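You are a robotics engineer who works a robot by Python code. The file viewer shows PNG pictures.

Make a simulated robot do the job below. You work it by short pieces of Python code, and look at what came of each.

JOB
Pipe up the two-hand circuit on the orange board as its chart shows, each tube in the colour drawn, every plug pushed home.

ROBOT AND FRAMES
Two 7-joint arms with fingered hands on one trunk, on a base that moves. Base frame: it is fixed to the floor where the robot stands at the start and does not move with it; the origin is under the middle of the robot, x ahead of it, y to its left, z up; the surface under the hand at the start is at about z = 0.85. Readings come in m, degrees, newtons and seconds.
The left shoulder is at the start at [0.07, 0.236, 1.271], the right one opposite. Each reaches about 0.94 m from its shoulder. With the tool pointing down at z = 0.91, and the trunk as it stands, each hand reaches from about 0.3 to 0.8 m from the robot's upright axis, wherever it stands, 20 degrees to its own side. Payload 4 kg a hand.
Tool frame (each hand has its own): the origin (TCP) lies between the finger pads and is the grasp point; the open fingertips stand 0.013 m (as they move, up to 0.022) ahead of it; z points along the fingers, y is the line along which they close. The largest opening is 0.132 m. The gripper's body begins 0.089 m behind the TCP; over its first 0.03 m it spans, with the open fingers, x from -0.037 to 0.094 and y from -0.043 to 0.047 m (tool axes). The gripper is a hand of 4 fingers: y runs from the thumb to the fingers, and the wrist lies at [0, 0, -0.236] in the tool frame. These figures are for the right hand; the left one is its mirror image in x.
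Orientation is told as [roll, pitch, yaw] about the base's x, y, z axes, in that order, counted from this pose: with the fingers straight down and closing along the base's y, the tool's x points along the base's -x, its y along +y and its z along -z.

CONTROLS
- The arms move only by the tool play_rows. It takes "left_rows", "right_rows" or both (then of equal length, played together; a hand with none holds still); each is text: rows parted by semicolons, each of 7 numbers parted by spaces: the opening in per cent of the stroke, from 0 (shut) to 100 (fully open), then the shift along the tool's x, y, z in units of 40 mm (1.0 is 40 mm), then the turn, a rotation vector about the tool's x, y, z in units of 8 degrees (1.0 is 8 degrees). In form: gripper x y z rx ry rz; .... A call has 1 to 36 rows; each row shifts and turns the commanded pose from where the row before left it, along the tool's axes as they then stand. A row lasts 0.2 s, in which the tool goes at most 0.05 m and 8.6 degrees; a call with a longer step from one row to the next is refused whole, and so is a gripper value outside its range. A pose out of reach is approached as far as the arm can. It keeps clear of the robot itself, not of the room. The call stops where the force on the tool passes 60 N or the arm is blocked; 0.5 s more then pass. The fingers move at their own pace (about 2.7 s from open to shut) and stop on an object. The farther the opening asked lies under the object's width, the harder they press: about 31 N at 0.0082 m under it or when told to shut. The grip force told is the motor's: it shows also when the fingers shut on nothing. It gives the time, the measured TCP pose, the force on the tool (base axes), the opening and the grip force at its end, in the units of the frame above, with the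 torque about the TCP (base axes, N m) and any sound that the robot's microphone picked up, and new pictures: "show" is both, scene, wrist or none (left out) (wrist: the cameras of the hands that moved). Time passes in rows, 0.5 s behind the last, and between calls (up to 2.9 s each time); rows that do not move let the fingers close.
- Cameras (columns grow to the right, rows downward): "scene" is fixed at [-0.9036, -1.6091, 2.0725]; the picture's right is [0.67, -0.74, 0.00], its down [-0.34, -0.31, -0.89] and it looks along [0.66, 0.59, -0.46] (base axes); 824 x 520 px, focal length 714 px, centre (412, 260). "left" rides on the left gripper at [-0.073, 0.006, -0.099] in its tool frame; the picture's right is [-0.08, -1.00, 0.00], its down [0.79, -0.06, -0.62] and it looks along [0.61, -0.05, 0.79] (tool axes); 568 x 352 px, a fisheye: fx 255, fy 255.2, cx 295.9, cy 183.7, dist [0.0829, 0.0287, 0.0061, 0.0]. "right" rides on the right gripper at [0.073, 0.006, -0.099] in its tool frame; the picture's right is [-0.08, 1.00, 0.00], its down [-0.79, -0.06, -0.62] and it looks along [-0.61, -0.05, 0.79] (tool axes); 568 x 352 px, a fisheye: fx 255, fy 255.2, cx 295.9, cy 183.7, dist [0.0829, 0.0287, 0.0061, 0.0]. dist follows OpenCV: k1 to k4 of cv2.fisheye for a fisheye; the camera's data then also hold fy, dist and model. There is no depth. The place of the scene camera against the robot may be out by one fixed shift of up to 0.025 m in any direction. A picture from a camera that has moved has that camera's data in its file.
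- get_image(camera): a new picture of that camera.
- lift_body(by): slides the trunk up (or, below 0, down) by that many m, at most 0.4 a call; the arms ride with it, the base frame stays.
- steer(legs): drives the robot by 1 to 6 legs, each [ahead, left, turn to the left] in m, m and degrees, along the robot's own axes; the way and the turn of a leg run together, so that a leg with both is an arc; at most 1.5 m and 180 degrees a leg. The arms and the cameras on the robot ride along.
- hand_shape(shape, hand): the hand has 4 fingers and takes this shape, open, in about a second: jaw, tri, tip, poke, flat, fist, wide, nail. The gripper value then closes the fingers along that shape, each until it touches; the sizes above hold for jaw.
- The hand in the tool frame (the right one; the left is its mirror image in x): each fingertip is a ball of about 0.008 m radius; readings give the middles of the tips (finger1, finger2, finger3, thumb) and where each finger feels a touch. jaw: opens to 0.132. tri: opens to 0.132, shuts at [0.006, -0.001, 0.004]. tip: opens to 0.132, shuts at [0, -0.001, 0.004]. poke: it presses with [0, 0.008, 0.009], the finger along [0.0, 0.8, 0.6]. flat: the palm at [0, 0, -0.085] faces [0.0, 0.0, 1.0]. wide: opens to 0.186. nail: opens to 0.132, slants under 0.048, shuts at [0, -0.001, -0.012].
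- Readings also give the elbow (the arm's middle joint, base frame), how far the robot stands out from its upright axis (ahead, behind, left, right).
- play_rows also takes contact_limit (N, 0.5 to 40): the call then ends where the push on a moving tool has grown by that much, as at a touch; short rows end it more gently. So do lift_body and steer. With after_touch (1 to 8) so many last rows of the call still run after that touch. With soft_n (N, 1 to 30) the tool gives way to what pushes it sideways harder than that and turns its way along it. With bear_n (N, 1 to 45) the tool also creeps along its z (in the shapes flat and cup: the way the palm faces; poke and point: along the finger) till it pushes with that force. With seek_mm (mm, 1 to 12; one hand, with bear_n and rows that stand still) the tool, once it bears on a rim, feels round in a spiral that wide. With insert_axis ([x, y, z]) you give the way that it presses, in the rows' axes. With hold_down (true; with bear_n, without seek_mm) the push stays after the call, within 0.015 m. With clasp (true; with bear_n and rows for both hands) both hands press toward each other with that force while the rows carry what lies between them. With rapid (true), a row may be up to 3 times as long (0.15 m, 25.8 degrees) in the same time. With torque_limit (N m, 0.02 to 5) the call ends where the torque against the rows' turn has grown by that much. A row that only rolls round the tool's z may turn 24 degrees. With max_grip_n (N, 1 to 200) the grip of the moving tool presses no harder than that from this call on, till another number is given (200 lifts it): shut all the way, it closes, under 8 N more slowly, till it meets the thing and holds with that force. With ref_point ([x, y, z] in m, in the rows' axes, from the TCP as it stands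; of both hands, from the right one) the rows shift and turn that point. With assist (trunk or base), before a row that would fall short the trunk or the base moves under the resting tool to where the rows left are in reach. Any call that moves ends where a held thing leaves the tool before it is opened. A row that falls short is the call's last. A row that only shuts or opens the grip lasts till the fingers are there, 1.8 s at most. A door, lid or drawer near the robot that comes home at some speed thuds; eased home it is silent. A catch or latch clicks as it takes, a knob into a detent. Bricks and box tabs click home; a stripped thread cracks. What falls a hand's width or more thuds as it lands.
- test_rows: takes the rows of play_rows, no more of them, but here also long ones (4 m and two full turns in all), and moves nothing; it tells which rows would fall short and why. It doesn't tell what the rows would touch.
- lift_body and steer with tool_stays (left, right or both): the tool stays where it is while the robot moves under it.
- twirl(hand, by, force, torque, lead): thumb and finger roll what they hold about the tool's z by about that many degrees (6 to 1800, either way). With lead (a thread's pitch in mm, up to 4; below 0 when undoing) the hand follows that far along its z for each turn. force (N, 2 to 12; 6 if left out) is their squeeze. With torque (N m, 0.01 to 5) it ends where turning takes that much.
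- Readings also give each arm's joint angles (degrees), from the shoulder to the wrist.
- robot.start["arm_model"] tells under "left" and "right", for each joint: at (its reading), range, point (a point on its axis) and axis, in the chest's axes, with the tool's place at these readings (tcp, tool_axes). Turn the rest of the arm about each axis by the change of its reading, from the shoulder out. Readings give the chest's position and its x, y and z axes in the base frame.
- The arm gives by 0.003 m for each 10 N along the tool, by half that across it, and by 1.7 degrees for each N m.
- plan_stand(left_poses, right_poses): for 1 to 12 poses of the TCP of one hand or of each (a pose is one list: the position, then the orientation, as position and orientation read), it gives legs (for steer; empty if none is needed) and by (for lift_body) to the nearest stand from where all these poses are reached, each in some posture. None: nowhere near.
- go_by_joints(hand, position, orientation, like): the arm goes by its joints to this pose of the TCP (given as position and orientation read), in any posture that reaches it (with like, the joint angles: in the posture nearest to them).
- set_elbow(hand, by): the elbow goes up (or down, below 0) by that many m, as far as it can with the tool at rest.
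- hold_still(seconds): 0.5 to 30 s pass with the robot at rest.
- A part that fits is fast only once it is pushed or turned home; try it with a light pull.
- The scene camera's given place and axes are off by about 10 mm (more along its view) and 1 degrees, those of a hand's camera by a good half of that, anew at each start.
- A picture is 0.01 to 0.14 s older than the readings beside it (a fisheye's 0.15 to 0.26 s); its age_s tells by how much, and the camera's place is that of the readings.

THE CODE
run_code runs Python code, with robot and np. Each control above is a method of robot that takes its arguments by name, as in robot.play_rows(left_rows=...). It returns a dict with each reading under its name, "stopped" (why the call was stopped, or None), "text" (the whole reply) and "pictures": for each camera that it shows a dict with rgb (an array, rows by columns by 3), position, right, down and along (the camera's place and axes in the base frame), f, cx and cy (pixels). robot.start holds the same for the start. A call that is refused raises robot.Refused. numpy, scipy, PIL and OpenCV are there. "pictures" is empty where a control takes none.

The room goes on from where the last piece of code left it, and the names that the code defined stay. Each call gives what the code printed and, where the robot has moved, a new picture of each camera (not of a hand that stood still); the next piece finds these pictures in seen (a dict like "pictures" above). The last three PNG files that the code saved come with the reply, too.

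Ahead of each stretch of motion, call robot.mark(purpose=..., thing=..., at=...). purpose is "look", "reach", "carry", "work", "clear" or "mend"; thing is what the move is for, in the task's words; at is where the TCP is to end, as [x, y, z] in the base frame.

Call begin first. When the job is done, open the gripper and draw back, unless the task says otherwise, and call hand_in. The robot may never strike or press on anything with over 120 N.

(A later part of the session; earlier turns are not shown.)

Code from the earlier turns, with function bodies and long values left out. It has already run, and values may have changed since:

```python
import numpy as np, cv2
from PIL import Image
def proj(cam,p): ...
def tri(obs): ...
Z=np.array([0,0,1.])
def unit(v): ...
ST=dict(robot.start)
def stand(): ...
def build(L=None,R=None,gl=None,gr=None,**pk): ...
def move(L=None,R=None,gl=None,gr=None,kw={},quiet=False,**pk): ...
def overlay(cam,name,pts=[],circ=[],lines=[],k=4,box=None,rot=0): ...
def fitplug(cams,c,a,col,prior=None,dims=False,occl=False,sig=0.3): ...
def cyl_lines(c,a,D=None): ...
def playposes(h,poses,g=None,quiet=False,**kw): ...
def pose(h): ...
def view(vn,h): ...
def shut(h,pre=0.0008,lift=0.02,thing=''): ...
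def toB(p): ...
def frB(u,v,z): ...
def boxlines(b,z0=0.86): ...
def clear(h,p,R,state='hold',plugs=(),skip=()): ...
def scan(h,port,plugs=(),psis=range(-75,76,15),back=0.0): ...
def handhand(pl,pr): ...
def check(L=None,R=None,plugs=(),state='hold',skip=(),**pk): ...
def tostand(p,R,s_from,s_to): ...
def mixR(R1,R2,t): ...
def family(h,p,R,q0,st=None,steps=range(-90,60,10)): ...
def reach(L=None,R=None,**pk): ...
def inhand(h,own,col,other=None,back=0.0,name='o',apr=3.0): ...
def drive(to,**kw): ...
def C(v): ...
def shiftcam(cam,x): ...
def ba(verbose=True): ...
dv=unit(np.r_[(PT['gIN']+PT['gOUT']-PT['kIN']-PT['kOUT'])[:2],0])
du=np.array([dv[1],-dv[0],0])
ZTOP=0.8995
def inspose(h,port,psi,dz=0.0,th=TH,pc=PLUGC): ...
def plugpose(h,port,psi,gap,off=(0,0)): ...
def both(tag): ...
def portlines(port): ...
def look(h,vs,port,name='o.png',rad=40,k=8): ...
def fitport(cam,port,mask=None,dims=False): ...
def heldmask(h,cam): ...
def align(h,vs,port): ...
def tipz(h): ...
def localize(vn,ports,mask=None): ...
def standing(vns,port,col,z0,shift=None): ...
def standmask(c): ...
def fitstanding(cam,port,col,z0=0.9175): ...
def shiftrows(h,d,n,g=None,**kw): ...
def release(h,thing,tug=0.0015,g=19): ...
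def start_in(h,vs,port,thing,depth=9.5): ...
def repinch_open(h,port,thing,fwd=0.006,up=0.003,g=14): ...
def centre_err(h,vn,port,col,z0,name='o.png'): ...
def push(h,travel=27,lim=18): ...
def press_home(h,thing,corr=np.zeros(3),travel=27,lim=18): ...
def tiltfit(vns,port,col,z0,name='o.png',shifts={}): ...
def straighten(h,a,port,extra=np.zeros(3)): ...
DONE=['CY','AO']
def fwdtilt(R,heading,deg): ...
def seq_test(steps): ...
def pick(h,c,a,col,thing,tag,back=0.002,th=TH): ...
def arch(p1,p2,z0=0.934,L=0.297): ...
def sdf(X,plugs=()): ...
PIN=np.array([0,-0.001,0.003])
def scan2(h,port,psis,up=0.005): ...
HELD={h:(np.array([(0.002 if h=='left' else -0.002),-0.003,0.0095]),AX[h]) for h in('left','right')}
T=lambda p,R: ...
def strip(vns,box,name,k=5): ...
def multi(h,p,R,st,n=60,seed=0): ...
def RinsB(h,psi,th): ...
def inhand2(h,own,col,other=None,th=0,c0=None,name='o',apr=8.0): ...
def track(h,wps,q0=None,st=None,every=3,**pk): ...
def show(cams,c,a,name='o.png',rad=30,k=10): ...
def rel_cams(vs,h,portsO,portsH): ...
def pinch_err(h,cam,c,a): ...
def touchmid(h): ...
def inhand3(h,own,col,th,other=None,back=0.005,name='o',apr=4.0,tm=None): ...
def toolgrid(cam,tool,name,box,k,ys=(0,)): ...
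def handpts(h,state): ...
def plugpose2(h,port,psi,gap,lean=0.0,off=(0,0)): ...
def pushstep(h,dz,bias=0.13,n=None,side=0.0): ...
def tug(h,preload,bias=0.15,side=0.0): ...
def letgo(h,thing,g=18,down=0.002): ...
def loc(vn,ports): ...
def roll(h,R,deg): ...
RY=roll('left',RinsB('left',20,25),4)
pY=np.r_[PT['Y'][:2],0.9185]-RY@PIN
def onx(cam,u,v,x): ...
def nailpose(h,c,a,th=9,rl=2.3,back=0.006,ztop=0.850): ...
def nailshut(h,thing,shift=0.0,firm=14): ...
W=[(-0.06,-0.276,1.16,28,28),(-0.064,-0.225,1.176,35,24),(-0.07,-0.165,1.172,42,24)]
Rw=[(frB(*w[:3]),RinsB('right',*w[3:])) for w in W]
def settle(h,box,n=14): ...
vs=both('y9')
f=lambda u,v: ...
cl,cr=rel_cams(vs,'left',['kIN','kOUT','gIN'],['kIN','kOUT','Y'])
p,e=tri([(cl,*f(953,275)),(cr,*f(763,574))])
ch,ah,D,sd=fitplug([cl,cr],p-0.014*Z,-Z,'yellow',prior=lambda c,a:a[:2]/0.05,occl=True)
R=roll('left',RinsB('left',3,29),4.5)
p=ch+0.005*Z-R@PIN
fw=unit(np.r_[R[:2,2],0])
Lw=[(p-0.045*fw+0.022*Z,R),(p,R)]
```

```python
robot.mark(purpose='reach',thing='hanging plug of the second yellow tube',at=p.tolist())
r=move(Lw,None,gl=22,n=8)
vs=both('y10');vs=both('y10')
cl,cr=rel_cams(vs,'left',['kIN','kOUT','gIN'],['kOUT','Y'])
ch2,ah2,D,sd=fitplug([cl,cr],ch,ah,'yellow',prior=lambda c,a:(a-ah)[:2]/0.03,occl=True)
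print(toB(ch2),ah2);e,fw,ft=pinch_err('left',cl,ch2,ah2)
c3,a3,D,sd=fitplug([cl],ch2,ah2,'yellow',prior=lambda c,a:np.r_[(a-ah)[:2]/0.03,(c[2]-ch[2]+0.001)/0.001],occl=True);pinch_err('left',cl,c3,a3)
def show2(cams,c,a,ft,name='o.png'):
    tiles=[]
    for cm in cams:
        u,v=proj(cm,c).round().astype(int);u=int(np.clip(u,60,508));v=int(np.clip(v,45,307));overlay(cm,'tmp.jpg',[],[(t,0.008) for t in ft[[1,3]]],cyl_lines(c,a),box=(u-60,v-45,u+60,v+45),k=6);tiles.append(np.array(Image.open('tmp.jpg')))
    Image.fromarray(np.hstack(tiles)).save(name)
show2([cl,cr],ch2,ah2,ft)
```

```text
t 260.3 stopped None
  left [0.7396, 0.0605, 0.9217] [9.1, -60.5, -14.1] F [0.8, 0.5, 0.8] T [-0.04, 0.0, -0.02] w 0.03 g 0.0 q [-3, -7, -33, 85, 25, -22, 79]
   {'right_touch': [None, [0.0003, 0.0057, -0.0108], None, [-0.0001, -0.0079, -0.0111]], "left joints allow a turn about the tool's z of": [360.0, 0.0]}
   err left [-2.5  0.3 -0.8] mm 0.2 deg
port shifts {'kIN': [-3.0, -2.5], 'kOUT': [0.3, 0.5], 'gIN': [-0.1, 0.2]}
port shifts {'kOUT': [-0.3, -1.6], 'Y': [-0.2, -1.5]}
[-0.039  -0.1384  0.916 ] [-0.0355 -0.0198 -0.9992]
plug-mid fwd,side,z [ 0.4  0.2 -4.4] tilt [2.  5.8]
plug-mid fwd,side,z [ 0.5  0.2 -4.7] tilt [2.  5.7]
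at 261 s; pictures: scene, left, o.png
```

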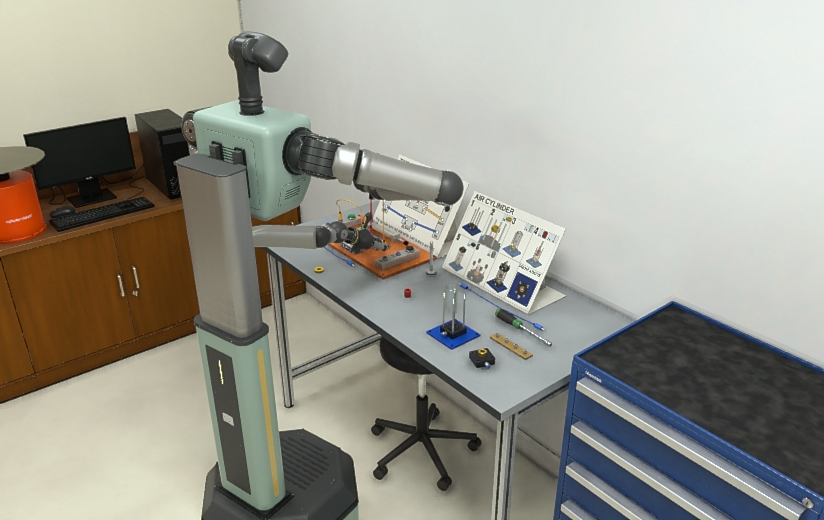

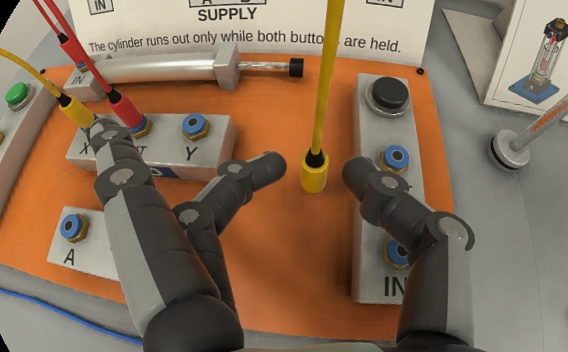

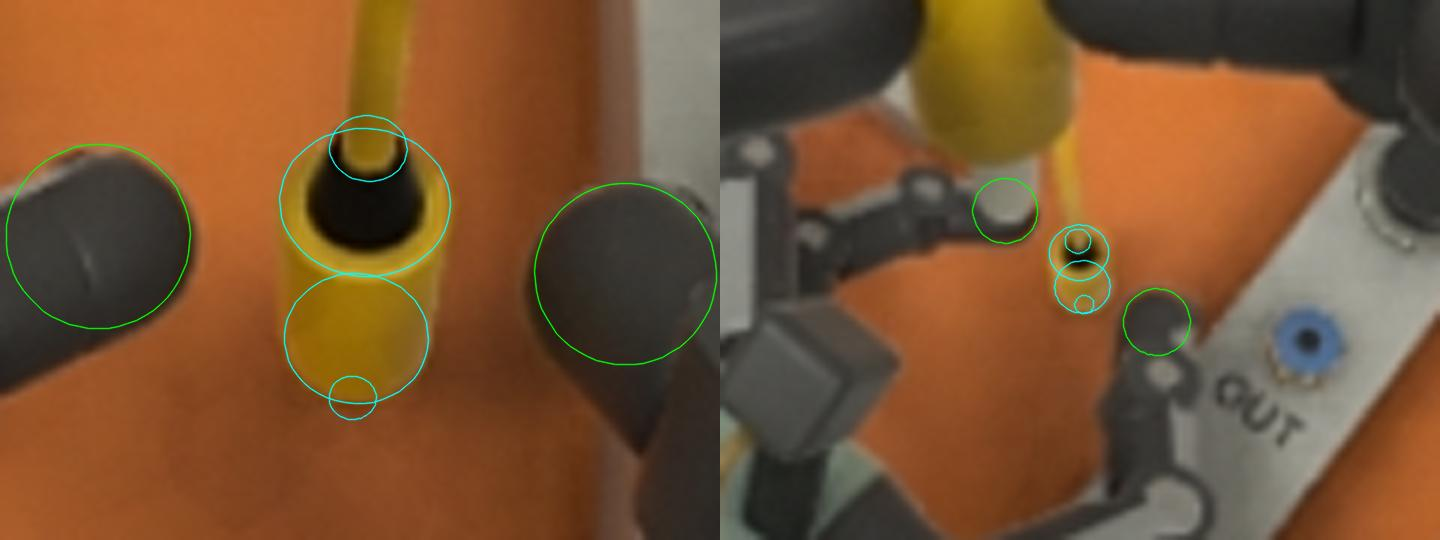

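```python
p0,R0_=pose('left');q=(p0+0.0008*Z+0.0011*fw,R0_)
r=playposes('left',[q]*5,g=[22,0,0,0,0])
print(ST['left_fingertips'])
vs=both('y11')
HELD['left']=inhand3('left',vs['left'],'yellow',27)
HELD['right']=inhand3('right',vs['right'],'yellow',8,name='o2',apr=6)
for psi in (14,18,22,26):
    print('Y',psi,[clear('left',*plugpose('left','Y',psi,g_),s_,DONE,['Y'])[:2] for g_,s_ in ((0.008,'hold'),(-0.015,'hold'),(-0.015,'open'))])
for psi in (35,42,50,58):
    print('kOUT',psi,[clear('right',*plugpose('right','kOUT',psi,g_),s_,DONE,['kOUT'])[:2] for g_,s_ in ((-0.015,'hold'),(-0.015,'open'))])
```

```text
t 263.2 stopped None
  left [0.7417, 0.0602, 0.9235] [9.1, -60.5, -14.1] F [0.3, -0.7, -0.4] T [0.0, -0.01, 0.01] w 0.0125 g 30.5 q [-3, -7, -33, 84, 25, -22, 79]
   {'left_mean force': [0.13, -0.13, -0.01], 'left_touch': [None, [0.0012, 0.007, 0.0034], None, [-0.0001, -0.007, 0.0033]], 'right_mean force': [-0.1, 0.25, -0.06], 'right_touch': [None, [-0.0012, 0.0054, -0.0105], None, [0.0007, -0.0086, -0.0106]], "left joints allow a turn about the tool's z of": [360.0, 0.0]}
[[-0.0234, 0.0852, 0.0014], [0.0002, 0.0113, 0.0037], [0.0222, 0.0826, 0.0017], [0.0001, -0.0133, 0.0011]]
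left c [ 6.4 -0.8  6.2] below pinch 6.6 pitch 27.4 side -4.2 tip [31.2 -2.8 19.1]
right c [ -4.6  -2.2 -10.1] below pinch 4.4 pitch 4.6 side 0.2 tip [-32.5  -2.1  -7.9]
Y 14 [[(9.4, 'yelarch', 'sp+1'), (17.4, 'redarch', 'sp+1')], [(8.9, 'AND', 'sp-1'), (9.1, 'yelarch', 'sp+1')], [(5.4, 'yelarch', 'sp+1'), (11.0, 'PAO', 'mid')]]
Y 18 [[(9.6, 'yelarch', 'sp+1'), (20.1, 'redarch', 'sp+1')], [(9.3, 'AND', 'sp-1'), (11.6, 'yelarch', 'sp+1')], [(11.6, 'yelarch', 'sp+1'), (13.2, 'PAO', 'mid')]]
Y 22 [[(11.2, 'yelarch', 'sp+1'), (23.2, 'redarch', 'sp+1')], [(11.2, 'AND', 'sp-1'), (15.4, 'yelarch', 'sp+1')], [(10.9, 'A', 'sp-1'), (15.1, 'PAO', 'mid')]]
Y 26 [[(14.4, 'yelarch', 'sp+1'), (26.3, 'redarch', 'sp+1')], [(14.0, 'AND', 'sp-1'), (14.3, 'B', 'sp-1')], [(8.3, 'A', 'sp-1'), (16.4, 'SUP', 'sp-1')]]
kOUT 35 [[(5.9, 'board', 'box'), (7.3, 'kIN', 'th')], [(5.9, 'board', 'box'), (7.5, 'kIN', 'th')]]
kOUT 42 [[(6.2, 'board', 'box'), (7.2, 'kIN', 'th')], [(6.2, 'board', 'box'), (7.4, 'kIN', 'th')]]
kOUT 50 [[(7.2, 'kIN', 'th'), (11.4, 'board', 'box')], [(7.3, 'kIN', 'th'), (11.4, 'board', 'box')]]
kOUT 58 [[(6.6, 'K', 'sp-1'), (7.1, 'kIN', 'th')], [(7.2, 'kIN', 'th'), (14.4, 'black', 'mid')]]
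at 263 s; pictures: scene, left, o.png, o2.png
```

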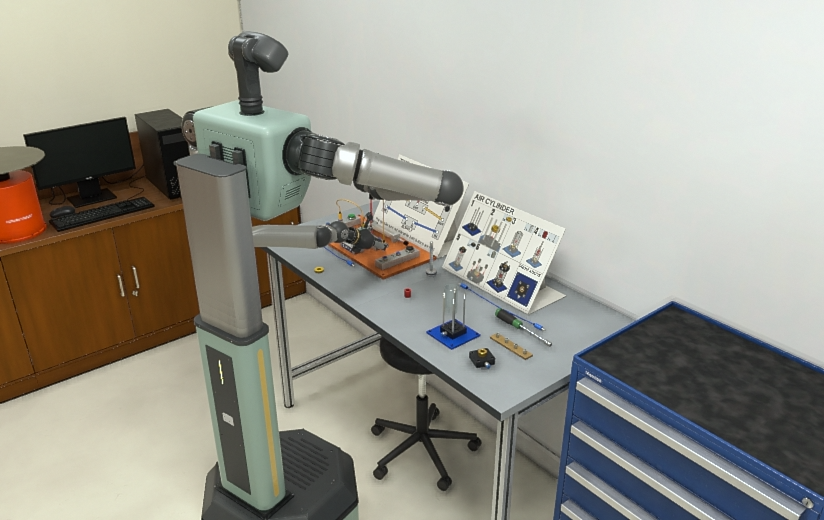

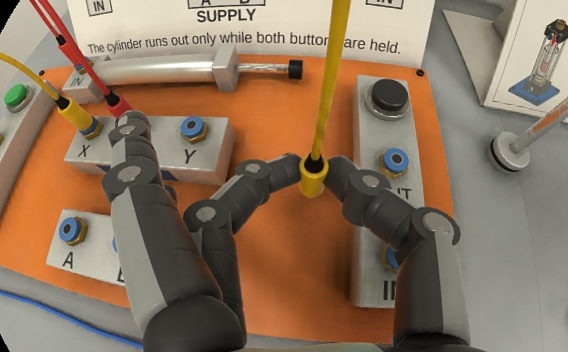

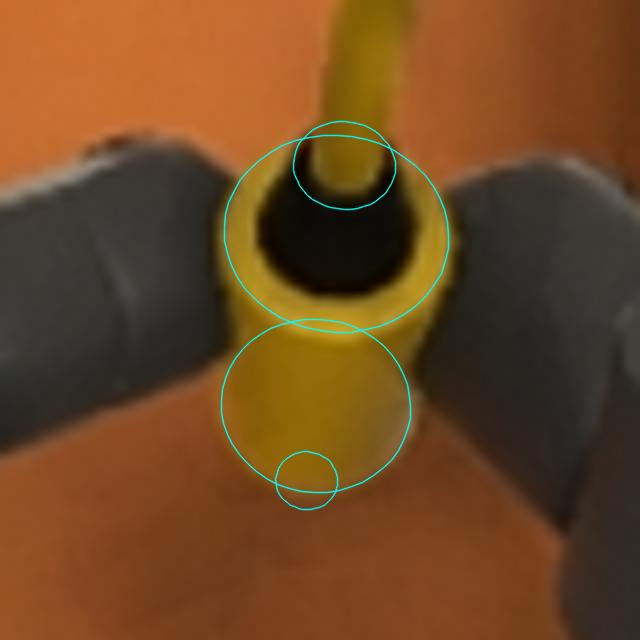

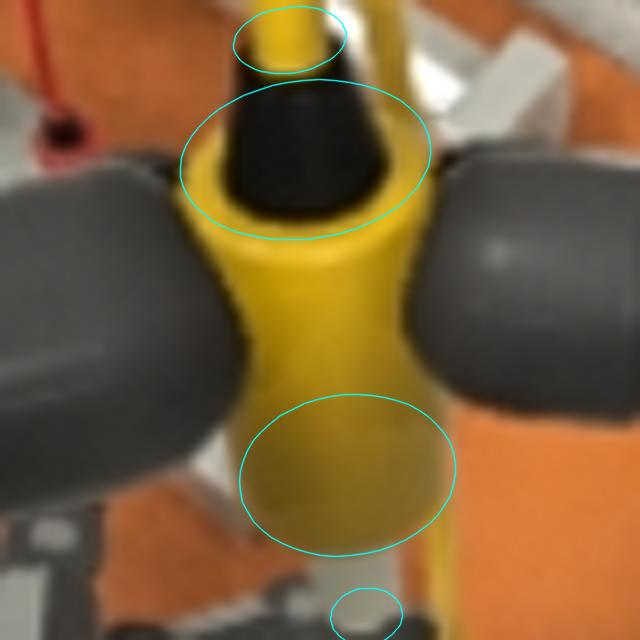

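```python
HELD['right']=(np.array([-0.0051,-0.0023,-0.0102]),unit(np.array([-1,0,np.tan(np.radians(7))])))
shl=localize(vs['left'],['kOUT','Y'])
pYh,RYh=plugpose('left','Y',23,0.008);pYh=pYh+shl
p0,R0_=pose('left')
Lw=[(p0+0.022*Z-0.003*du+0.006*dv,mixR(R0_,RYh,0.25)),(0.4*p0+0.6*pYh+0.012*Z-0.012*du,mixR(R0_,RYh,0.85)),(pYh,RYh)]
pK,RK=plugpose('right','kOUT',52,0.018)
Rw=[(frB(-0.045,-0.19,1.09),RinsB('right',45,21)),(frB(-0.02,-0.2,1.0),RinsB('right',50,13)),(pK,RK)]
check(Lw,Rw,plugs=DONE,n=14)
track('right',Rw,every=2);track('left',Lw,every=2)
```

```text
port shifts {'kOUT': [0.1, -2.7], 'Y': [0.6, -1.0]}
0 d 0.237 el [83, 88] (91, 'cam', 'th') [(21.3, 'SUP', 'sp-1'), (176.8, 'piston', 'sp-1')]
1 d 0.211 el [84, 88] (65, 'cam', 'th') [(29.2, 'B', 'sp-1'), (158.6, 'piston', 'sp-1')]
2 d 0.190 el [84, 87] (45, 'cam', 'th') [(30.5, 'B', 'sp-1'), (140.8, 'piston', 'sp-1')]
3 d 0.175 el [84, 86] (32, 'cam', 'th') [(28.5, 'B', 'sp-1'), (123.5, 'piston', 'sp-1')]
4 d 0.162 el [84, 86] (23, 'cam', 'th') [(26.5, 'B', 'sp-1'), (107.0, 'piston', 'sp-1')]
5 d 0.151 el [84, 85] (20, 'cam', 'th') [(25.1, 'B', 'sp-1'), (91.8, 'piston', 'sp-1')]
6 d 0.142 el [84, 83] (25, 'cam', 'th') [(24.8, 'B', 'sp-1'), (77.6, 'piston', 'sp-1')]
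7 d 0.135 el [84, 81] (30, 'body', 'th') [(25.3, 'B', 'sp-1'), (64.3, 'piston', 'sp-1')]
8 d 0.131 el [84, 80] (27, 'body', 'th') [(26.8, 'B', 'sp-1'), (53.0, 'piston', 'sp-1')]
9 d 0.129 el [84, 78] (29, 'body', 'th') [(28.7, 'B', 'sp-1'), (45.4, 'piston', 'sp-1')]
10 d 0.128 el [85, 76] (32, 'th', 'th') [(28.7, 'redarch', 'sp+1'), (43.0, 'piston', 'sp-1')]
11 d 0.127 el [85, 74] (33, 'th', 'th') [(25.1, 'redarch', 'sp+1'), (44.4, 'piston', 'sp-1')]
12 d 0.126 el [85, 72] (36, 'th', 'th') [(18.3, 'yelarch', 'sp+1'), (39.6, 'black', 'sp-1')]
13 d 0.125 el [85, 72] (39, 'th', 'th') [(13.5, 'yelarch', 'sp+1'), (31.8, 'black', 'sp-1')]
every row is in reach
   0 [63, 52, -102, 128, 19, -50, 156] 0.0
   2 [53, 52, -102, 116, 29, -32, 148] 0.0
   4 [43, 47, -101, 96, 37, -11, 147] 0.0
   6 [35, 36, -95, 75, 41, 5, 149] 0.0
  end [35, 36, -95, 75, 41, 5, 149]
   0 [-2, -7, -36, 86, 31, -24, 79] 0.0
   2 [3, -9, -39, 80, 45, -23, 83] 0.0
   4 [10, -7, -39, 73, 47, -25, 90] 0.0
  end [10, -7, -39, 73, 47, -25, 90]
at 263 s; pictures: scene
```

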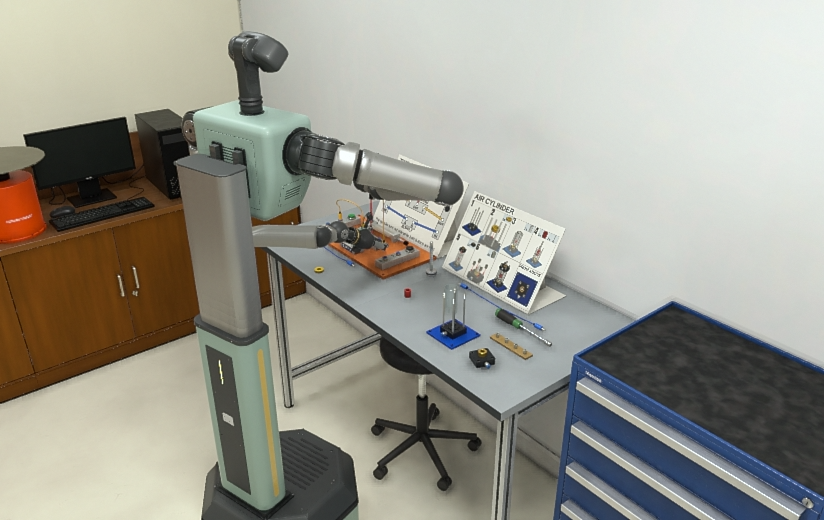

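```python
Lw=[(p0+0.022*Z-0.002*du+0.012*dv,mixR(R0_,RYh,0.12)),(0.3*p0+0.7*pYh+0.010*Z-0.010*du,mixR(R0_,RYh,0.7)),(pYh,RYh)]
Rw=[(frB(-0.035,-0.195,1.13),RinsB('right',46,22)),(frB(-0.01,-0.21,1.03),RinsB('right',51,14)),(pK,RK)]
rows,G,paths=build(Lw,Rw,n=15)
hh=[handhand(a,b)[0] for a,b in zip(paths['left'],paths['right'])];print(hh,min(clear('left',*q,'hold',DONE)[0] for q in paths['left']),min(clear('right',*q,'hold',DONE)[0] for q in paths['right']))
rc=reach(Lw,Rw,n=15);print(rc)
if min(hh)>25 and rc.startswith('every'):
    robot.mark(purpose='carry',thing='second yellow tube to AND Y and black OUT',at=pYh.tolist())
    r=move(Lw,Rw,gl=0,gr=0,n=15)
    vs=both('y12');vs=both('y12')
    HELD['left']=inhand3('left',vs['left'],'yellow',27,name='o1')
    look('left',vs,'Y')
```

```text
[95, 77, 65, 58, 53, 50, 51, 55, 59, 56, 50, 44, 40, 38, 39] (13.5, 'yelarch', 'sp+1') (31.8, 'black', 'sp-1')
every row is in reach
t 267.2 stopped None
  left [0.7933, 0.1388, 0.942] [9.2, -62.1, 5.6] F [-0.5, 0.7, -0.4] T [0.02, 0.02, 0.01] w 0.0125 g 31.2 q [10, -6, -40, 74, 47, -25, 90]
  right [0.7681, 0.0101, 0.9492] [1.6, 83.1, -136.0] F [0.0, 0.0, 0.2] T [0.01, -0.02, -0.02] w 0.0073 g 14.2 q [41, 35, -107, 75, 49, 0, 154]
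   {'left_touch': [None, [0.0006, 0.0071, 0.003], None, [0.0006, -0.0067, 0.0029]], 'right_touch': [None, [0.0005, 0.0051, -0.0107], None, [0.0002, -0.0078, -0.0111]], "left joints allow a turn about the tool's z of": [360.0, 0.0], "right joints allow a turn about the tool's z of": [100.0, -340.0]}
   err left [-1.3 -0.4 -2.1] mm 0.2 deg
   err right [-1.2 -0.  -0.1] mm 0.6 deg
left c [ 5.8 -0.8  5.5] below pinch 5.8 pitch 26.1 side -4.4 tip [30.8 -3.  17.8]
tip-port (u,v,z) mm [-0.6 -2.7  7.7] tilt [-1.2 -0.6]
left box origin 268 158 k 8
right box origin 176 91 k 8
at 267 s; pictures: scene, right, left, o1.png, o.png
```

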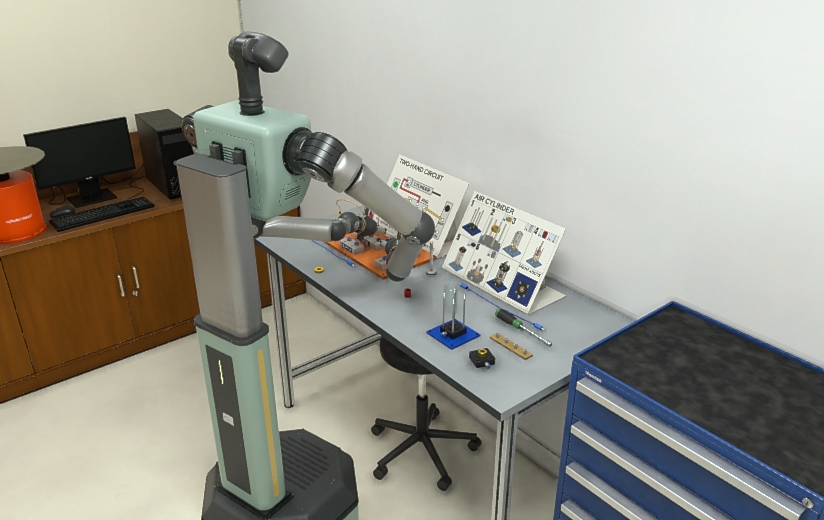

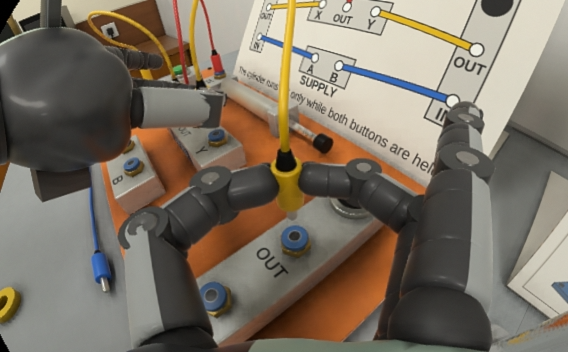

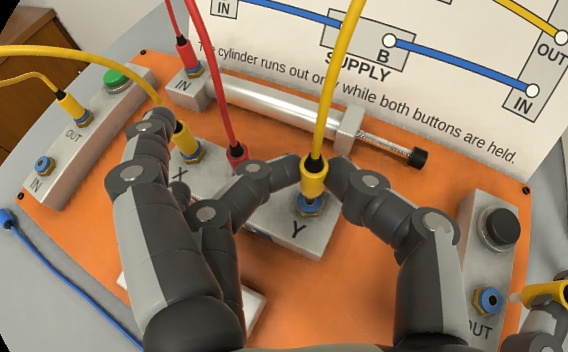

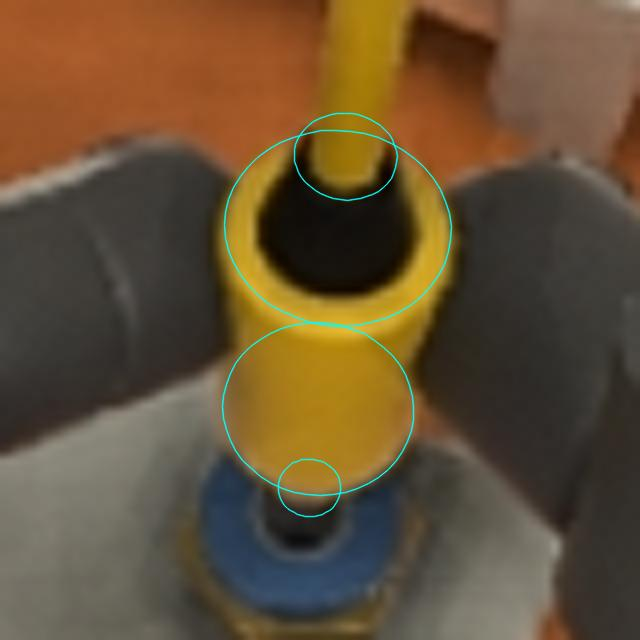

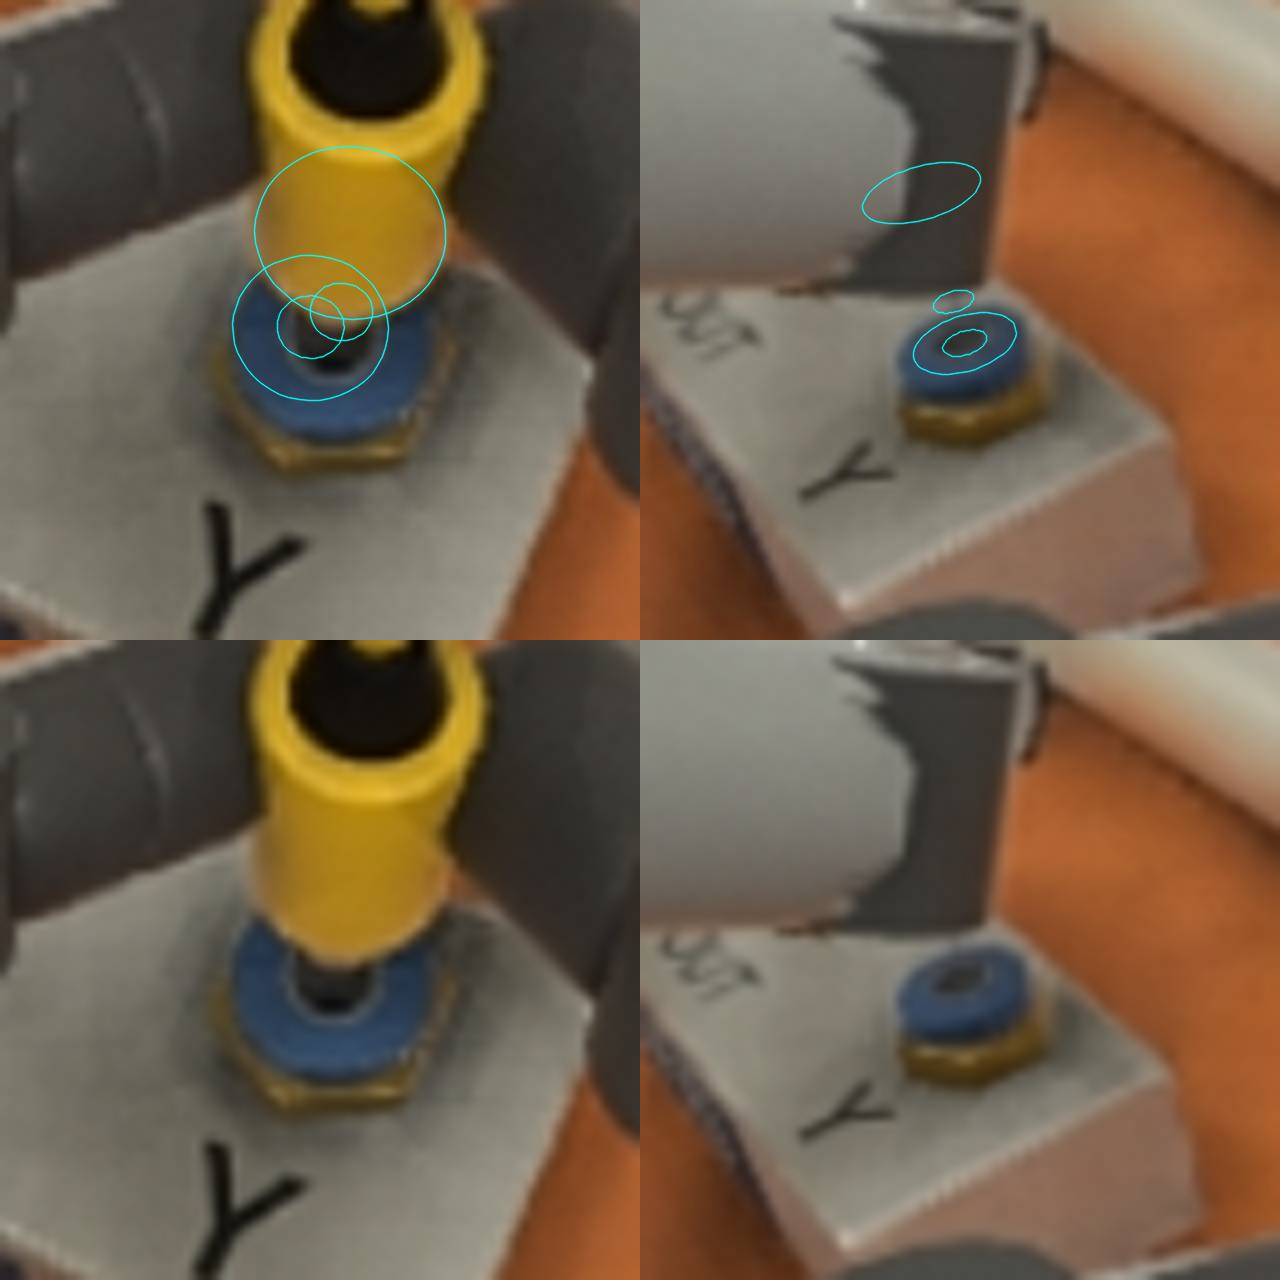

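```python
HELD['left']=(np.array([0.0061,-0.0007,0.0058]),unit(np.array([np.cos(np.radians(26.7)),-0.074,np.sin(np.radians(26.7))])))
def seat(h,port,thing,steps=(0.009,0.003,0.003,0.003,0.003,0.002),bias=0.1):
    p0,_=pose(h);z0=tipz(h);robot.mark(purpose='work',thing=thing,at=(p0-0.008*Z).tolist())
    cmd=0;snap=False;after=0
    for dz in steps:
        r=pushstep(h,dz,bias=bias);cmd+=dz
        if snap: after+=1
        if r.get('heard') and 'snap' in r.get('heard'): snap=True
        F=ST[h+'_force'][2]
        if r['stopped'] or F>19 or (after>=1 and F>15.5) or ST[h+'_finger_force']<10: break
    pre=cmd-(z0-tipz(h))/1000;print('snap',snap,'preload',round(pre*1000,1));return snap,pre
r=start_in('left',vs,'Y','yellow plug into AND Y')
if tipz('left')<-3.8:
    snap,pre=seat('left','Y','yellow plug into AND Y')
vs=both('y13');look('left',vs,'Y')
```

```text
port seen [0.7964 0.1395 0.8995] tip [0.7961 0.1392 0.9068] need [ 0.3  0.3 -7.3]
t 269.6 stopped stopped in row 9 (left hand): the force on the tool changed by as much as was asked; the commanded pose now lies on the row's line, as far along as the tool got
  left [0.7953, 0.1384, 0.9288] [9.4, -62.1, 5.4] F [0.1, 0.5, 1.3] T [0.02, 0.06, 0.02] w 0.0125 g 30.7 q [10, -6, -40, 71, 46, -24, 93]
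   {'left_touch': [None, [-0.0002, 0.0071, 0.003], None, [-0.0001, -0.0067, 0.0028]], 'right_touch': [None, [0.0, 0.0051, -0.0095], None, [0.0004, -0.0076, -0.0109]], "left joints allow a turn about the tool's z of": [360.0, 0.0], 'stopped in row 9 (left hand)': "the force on the tool changed by as much as was asked; the commanded pose now lies on the row's line, as far along as the tool got"}
tip z -6.818630023732286
t 270.4 z 0.9236 tipz -12.0 F fw/side/up [1.2 2.2 6.1] g 30.7 w 0.0125 [None, [0.0004, 0.0068, 0.0033], None, [-0.0005, -0.0075, 0.0036]]  
t 271.2 z 0.9228 tipz -12.8 F fw/side/up [-0.6  2.4 10.6] g 31.4 w 0.0125 [None, [-0.0004, 0.008, 0.0028], None, [-0.0004, -0.0073, 0.0028]]  
t 271.8 z 0.9194 tipz -16.2 F fw/side/up [0.1 1.8 9.9] g 31.2 w 0.0125 [None, [0.0, 0.0082, 0.0031], None, [0.0, -0.007, 0.003]] snap 
t 272.3 z 0.9188 tipz -16.8 F fw/side/up [ 1.2  3.1 11.9] g 30.8 w 0.0126 [None, [0.0009, 0.0078, 0.0025], None, [-0.0003, -0.0073, 0.0025]]  
t 273.1 z 0.9183 tipz -17.3 F fw/side/up [ 1.1  4.4 18.5] g 31.5 w 0.0132 [None, [-0.0004, 0.0086, 0.0035], None, [0.0003, -0.0062, 0.0025]]  
snap True preload 10.5
tip-port (u,v,z) mm [ -0.   -2.9 -17.5] tilt [ 0.2 -0.1]
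left box origin 268 150 k 8
right box origin 180 101 k 8
at 273 s; pictures: scene, left, o.png
```

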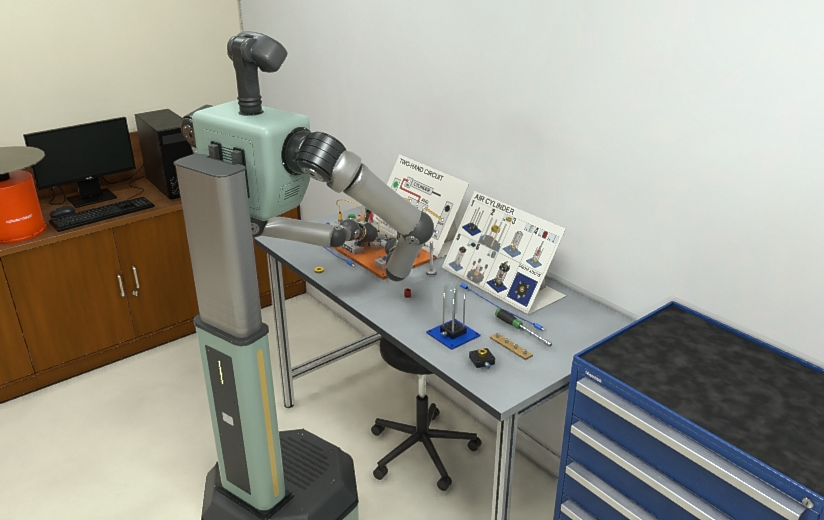

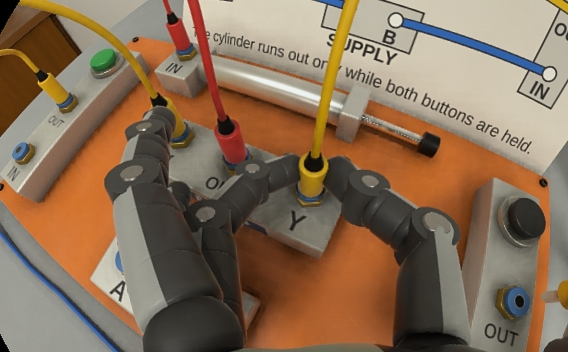

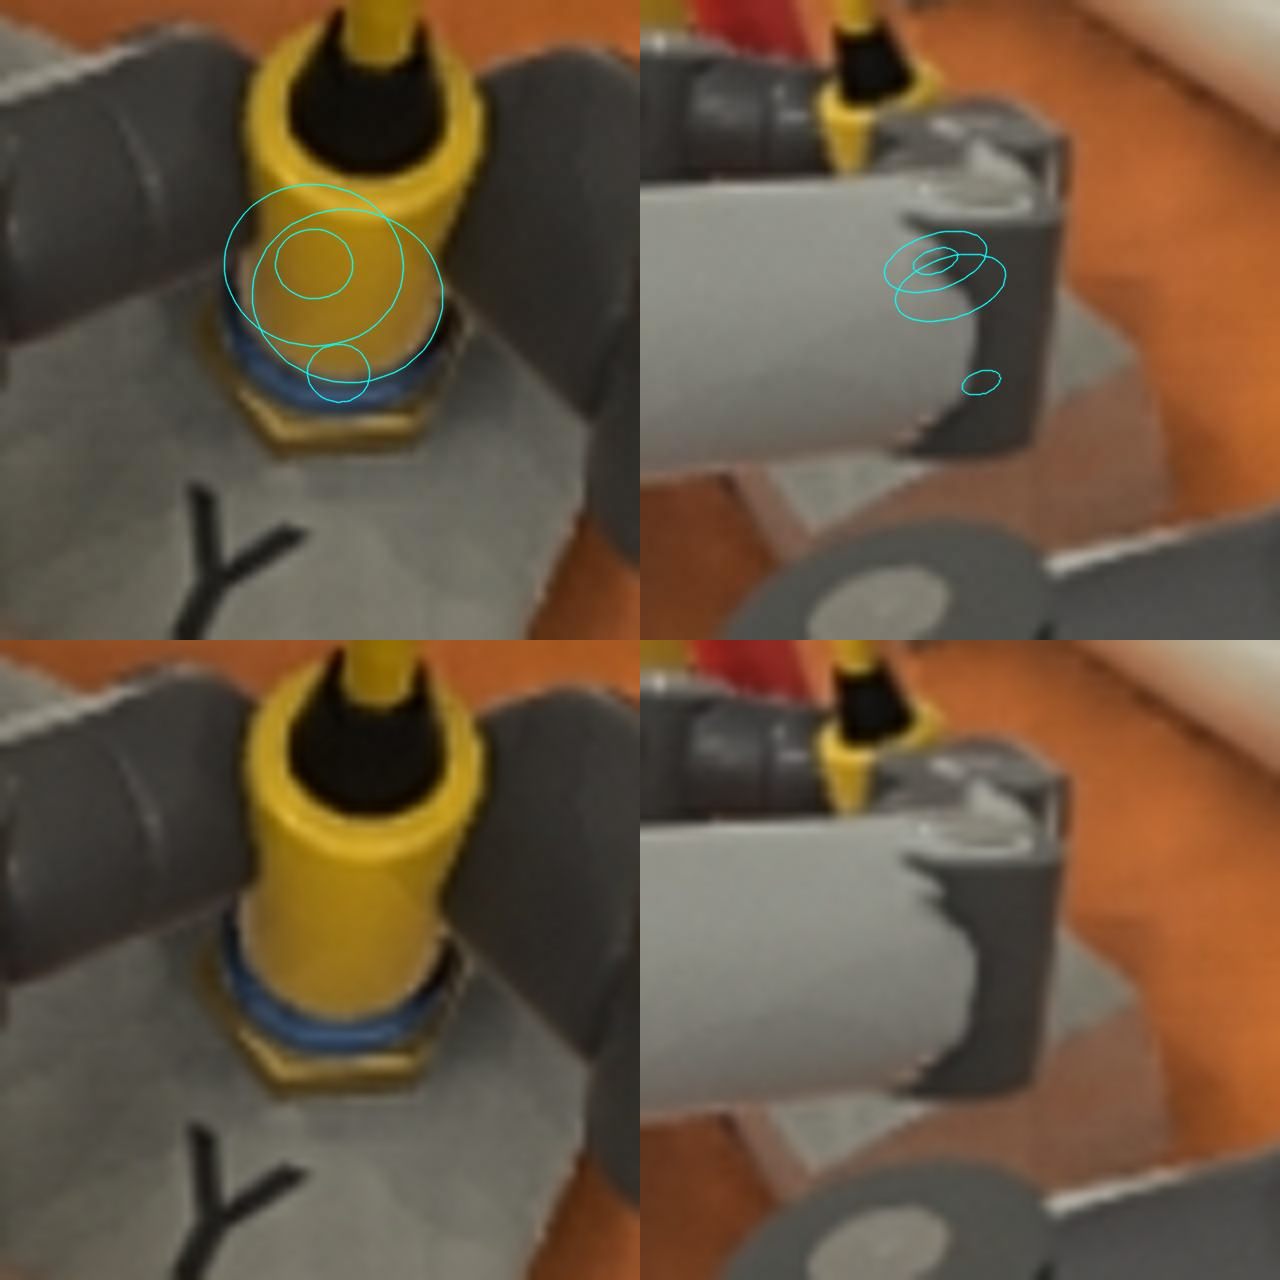

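```python
tug('left',0.0105,side=0.0008)
letgo('left','yellow plug in AND Y',g=17)
DONE.append('Y')
p0,R0_=pose('left')
Lw=[(p0-0.025*R0_[:,2]+0.008*Z+0.003*dv,R0_),(frB(-0.07,-0.045,0.965),RinsB('left',8,27)),(frB(-0.125,-0.04,0.985),RinsB('left',-12,28))]
rows,G,paths=build(Lw,None)
hh=[handhand(a,pose('right'))[0] for a in paths['left']];cc_=[clear('left',*q,'open',DONE,['PY'])[0] for q in paths['left']];print(hh,cc_)
if min(hh)>20 and min(cc_)[0]>5 and ST['left_width']>0.019:
    r=move(Lw,None,gl=20)
vs=both('k0')
HR=inhand3('right',vs['right'],'yellow',7,name='o1',apr=6)
look('right',vs,'kOUT')
```

```text
t 274.2 z 0.9193 tipz -16.3 F fw/side/up [1.4 0.1 0. ] g 30.7 w 0.0133 [None, [0.0001, 0.0086, 0.0028], None, [0.0009, -0.0067, 0.0027]]  
t 274.6 z 0.9187 tipz -16.9 F fw/side/up [ 2.  -1.  -1.3] g 30.8 w 0.0132 [None, [0.0, 0.0079, 0.0024], None, [0.0, -0.0072, 0.003]]  
let go [0.9, -0.1, 0.6] 0.0227 None
[32, 38, 57, 74, 92, 110, 117] [(14.8, 'A', 'sp-1'), (29.0, 'A', 'sp-1'), (31.2, 'yelarch', 'sp+1'), (33.3, 'yelarch', 'sp+1'), (35.7, 'yelarch', 'sp+1'), (39.7, 'yelarch', 'sp+1'), (42.3, 'yelarch', 'sp+1')]
t 278.3 stopped None
  left [0.6743, 0.1715, 0.9867] [-0.5, -62.3, -20.6] F [0.1, 0.2, 1.0] T [-0.02, -0.04, -0.02] w 0.0277 g 0.1 q [-6, 32, -34, 112, 0, -28, 116]
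   {'right_touch': [None, [-0.0004, 0.0048, -0.0098], None, [-0.0002, -0.008, -0.0111]], "left joints allow a turn about the tool's z of": [320.0, -80.0]}
   err left [0.  0.8 1.7] mm 0.4 deg
right c [-4.6 -2.5 -9.6] below pinch 4.4 pitch 8.3 side -0.6 tip [-32.4  -2.8  -5.6]
tip-port (u,v,z) mm [-0.   0.7 18.4] tilt [ 0.2 -0.2]
right box origin 255 190 k 8
left box origin 374 62 k 8
at 278 s; pictures: scene, left, o1.png, o.png
```

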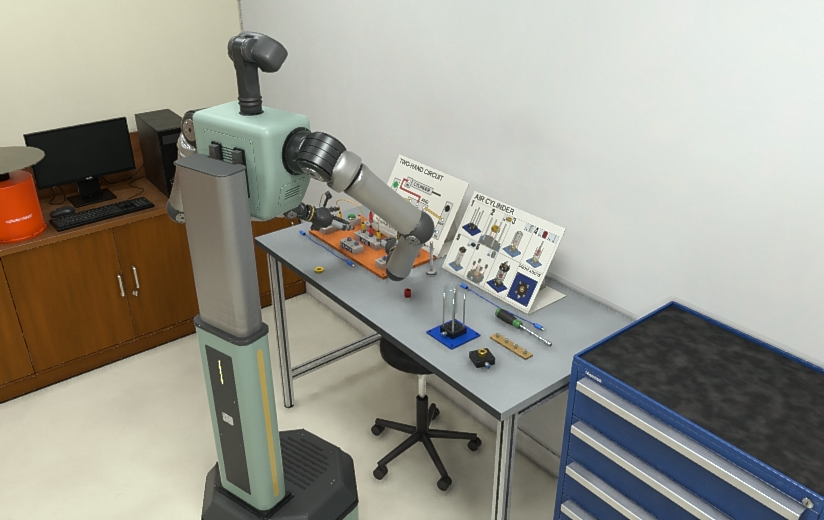

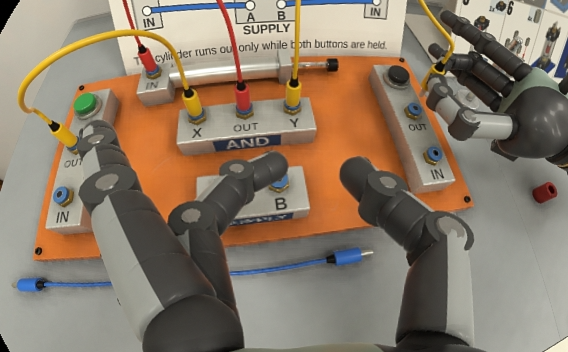

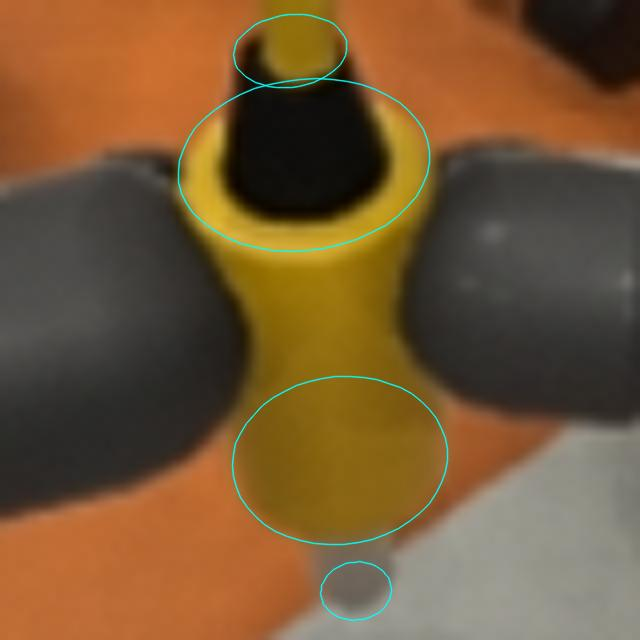

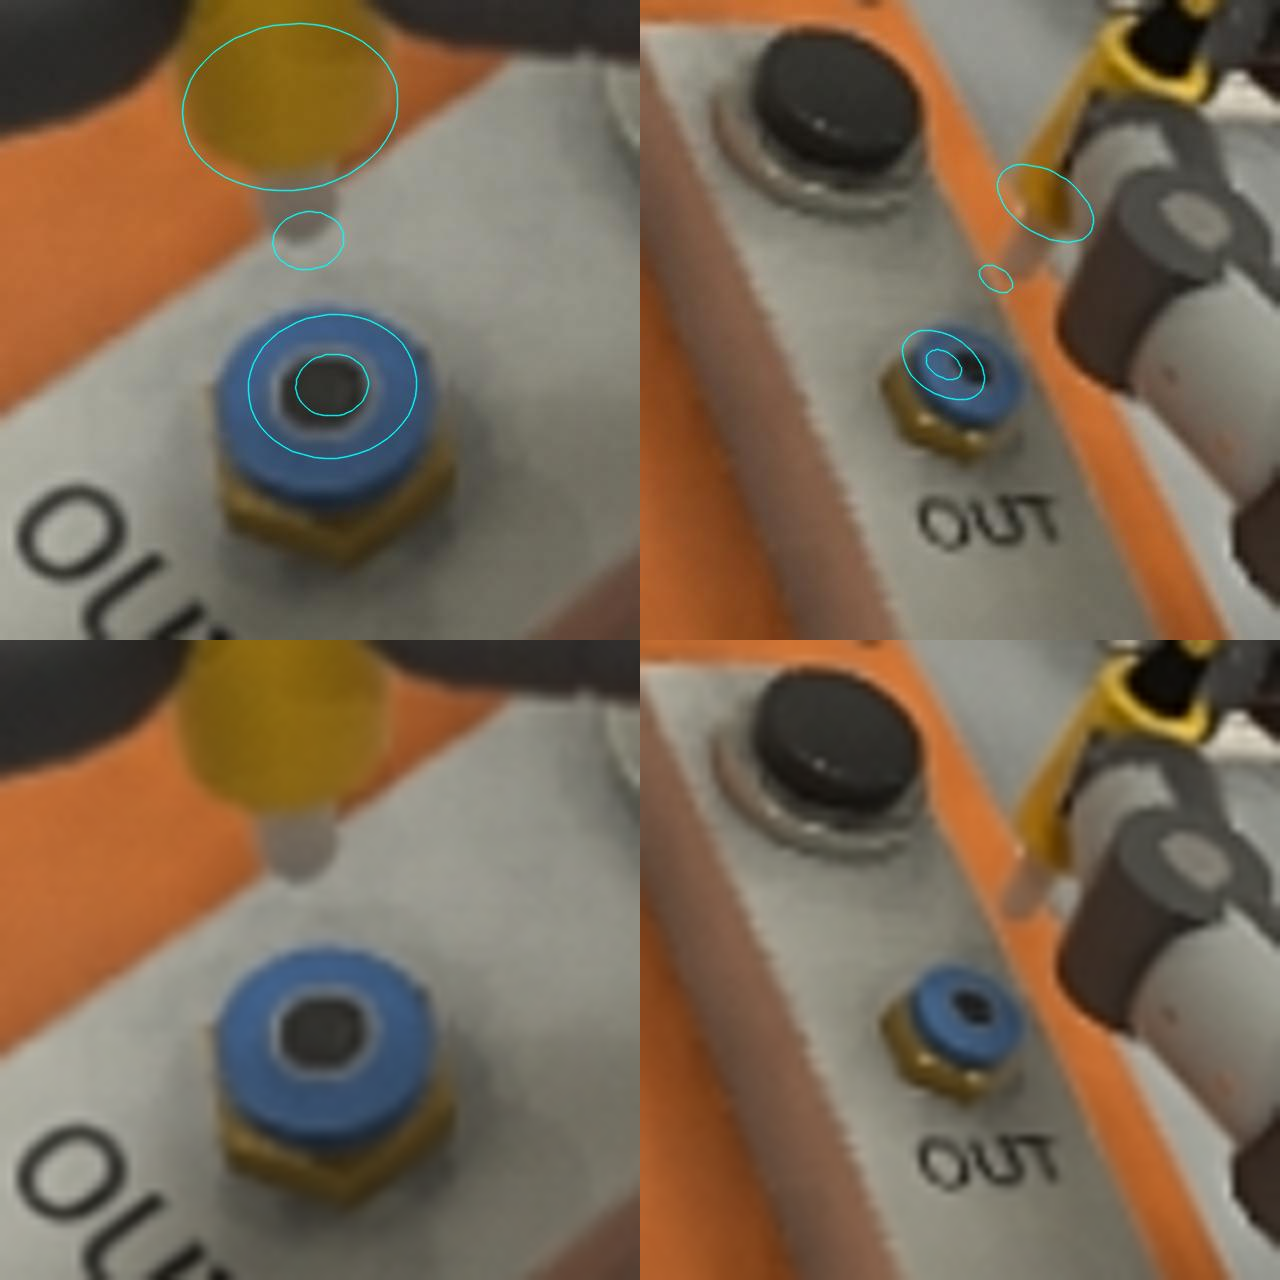

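```python
HELD['right']=HR
r=start_in('right',vs,'kOUT','yellow plug into black OUT')
vs=both('k1');look('right',vs,'kOUT')
c,a,out=tiltfit([vs['right'],vs['left']],'kOUT','yellow',0.9225,name='o2.png');print('gap',(c[2]-0.0131-ZTOP)*1000,'lean u,v',np.degrees([-a@du,-a@dv]),out)
```

```text
port seen [0.7588 0.0044 0.8995] tip [0.7605 0.0064 0.9183] need [ -1.7  -2.  -18.8]
t 280.8 stopped stopped in row 8 (right hand): the force on the tool changed by as much as was asked; the commanded pose now lies on the row's line, as far along as the tool got
  right [0.7653, 0.0075, 0.9267] [2.0, 83.0, -135.6] F [0.9, -1.1, -0.7] T [0.03, -0.02, 0.01] w 0.0076 g 13.6 q [37, 33, -104, 70, 48, 4, 154]
   {'right_touch': [None, [-0.0002, 0.0048, -0.0088], None, [0.001, -0.0079, -0.0109]], "right joints allow a turn about the tool's z of": [110.0, -340.0], 'stopped in row 8 (right hand)': "the force on the tool changed by as much as was asked; the commanded pose now lies on the row's line, as far along as the tool got"}
tip z -4.248824696925446
tip-port (u,v,z) mm [-2.7 -1.2 -4.1] tilt [0.5 1.2]
right box origin 253 174 k 8
left box origin 371 70 k 8
gap 9.909632787066913 lean u,v [-1.7119 -1.7718] [[-1.8, -0.2], [2.3, -4.6]]
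at 281 s; pictures: scene, right, o.png, o2.png
```

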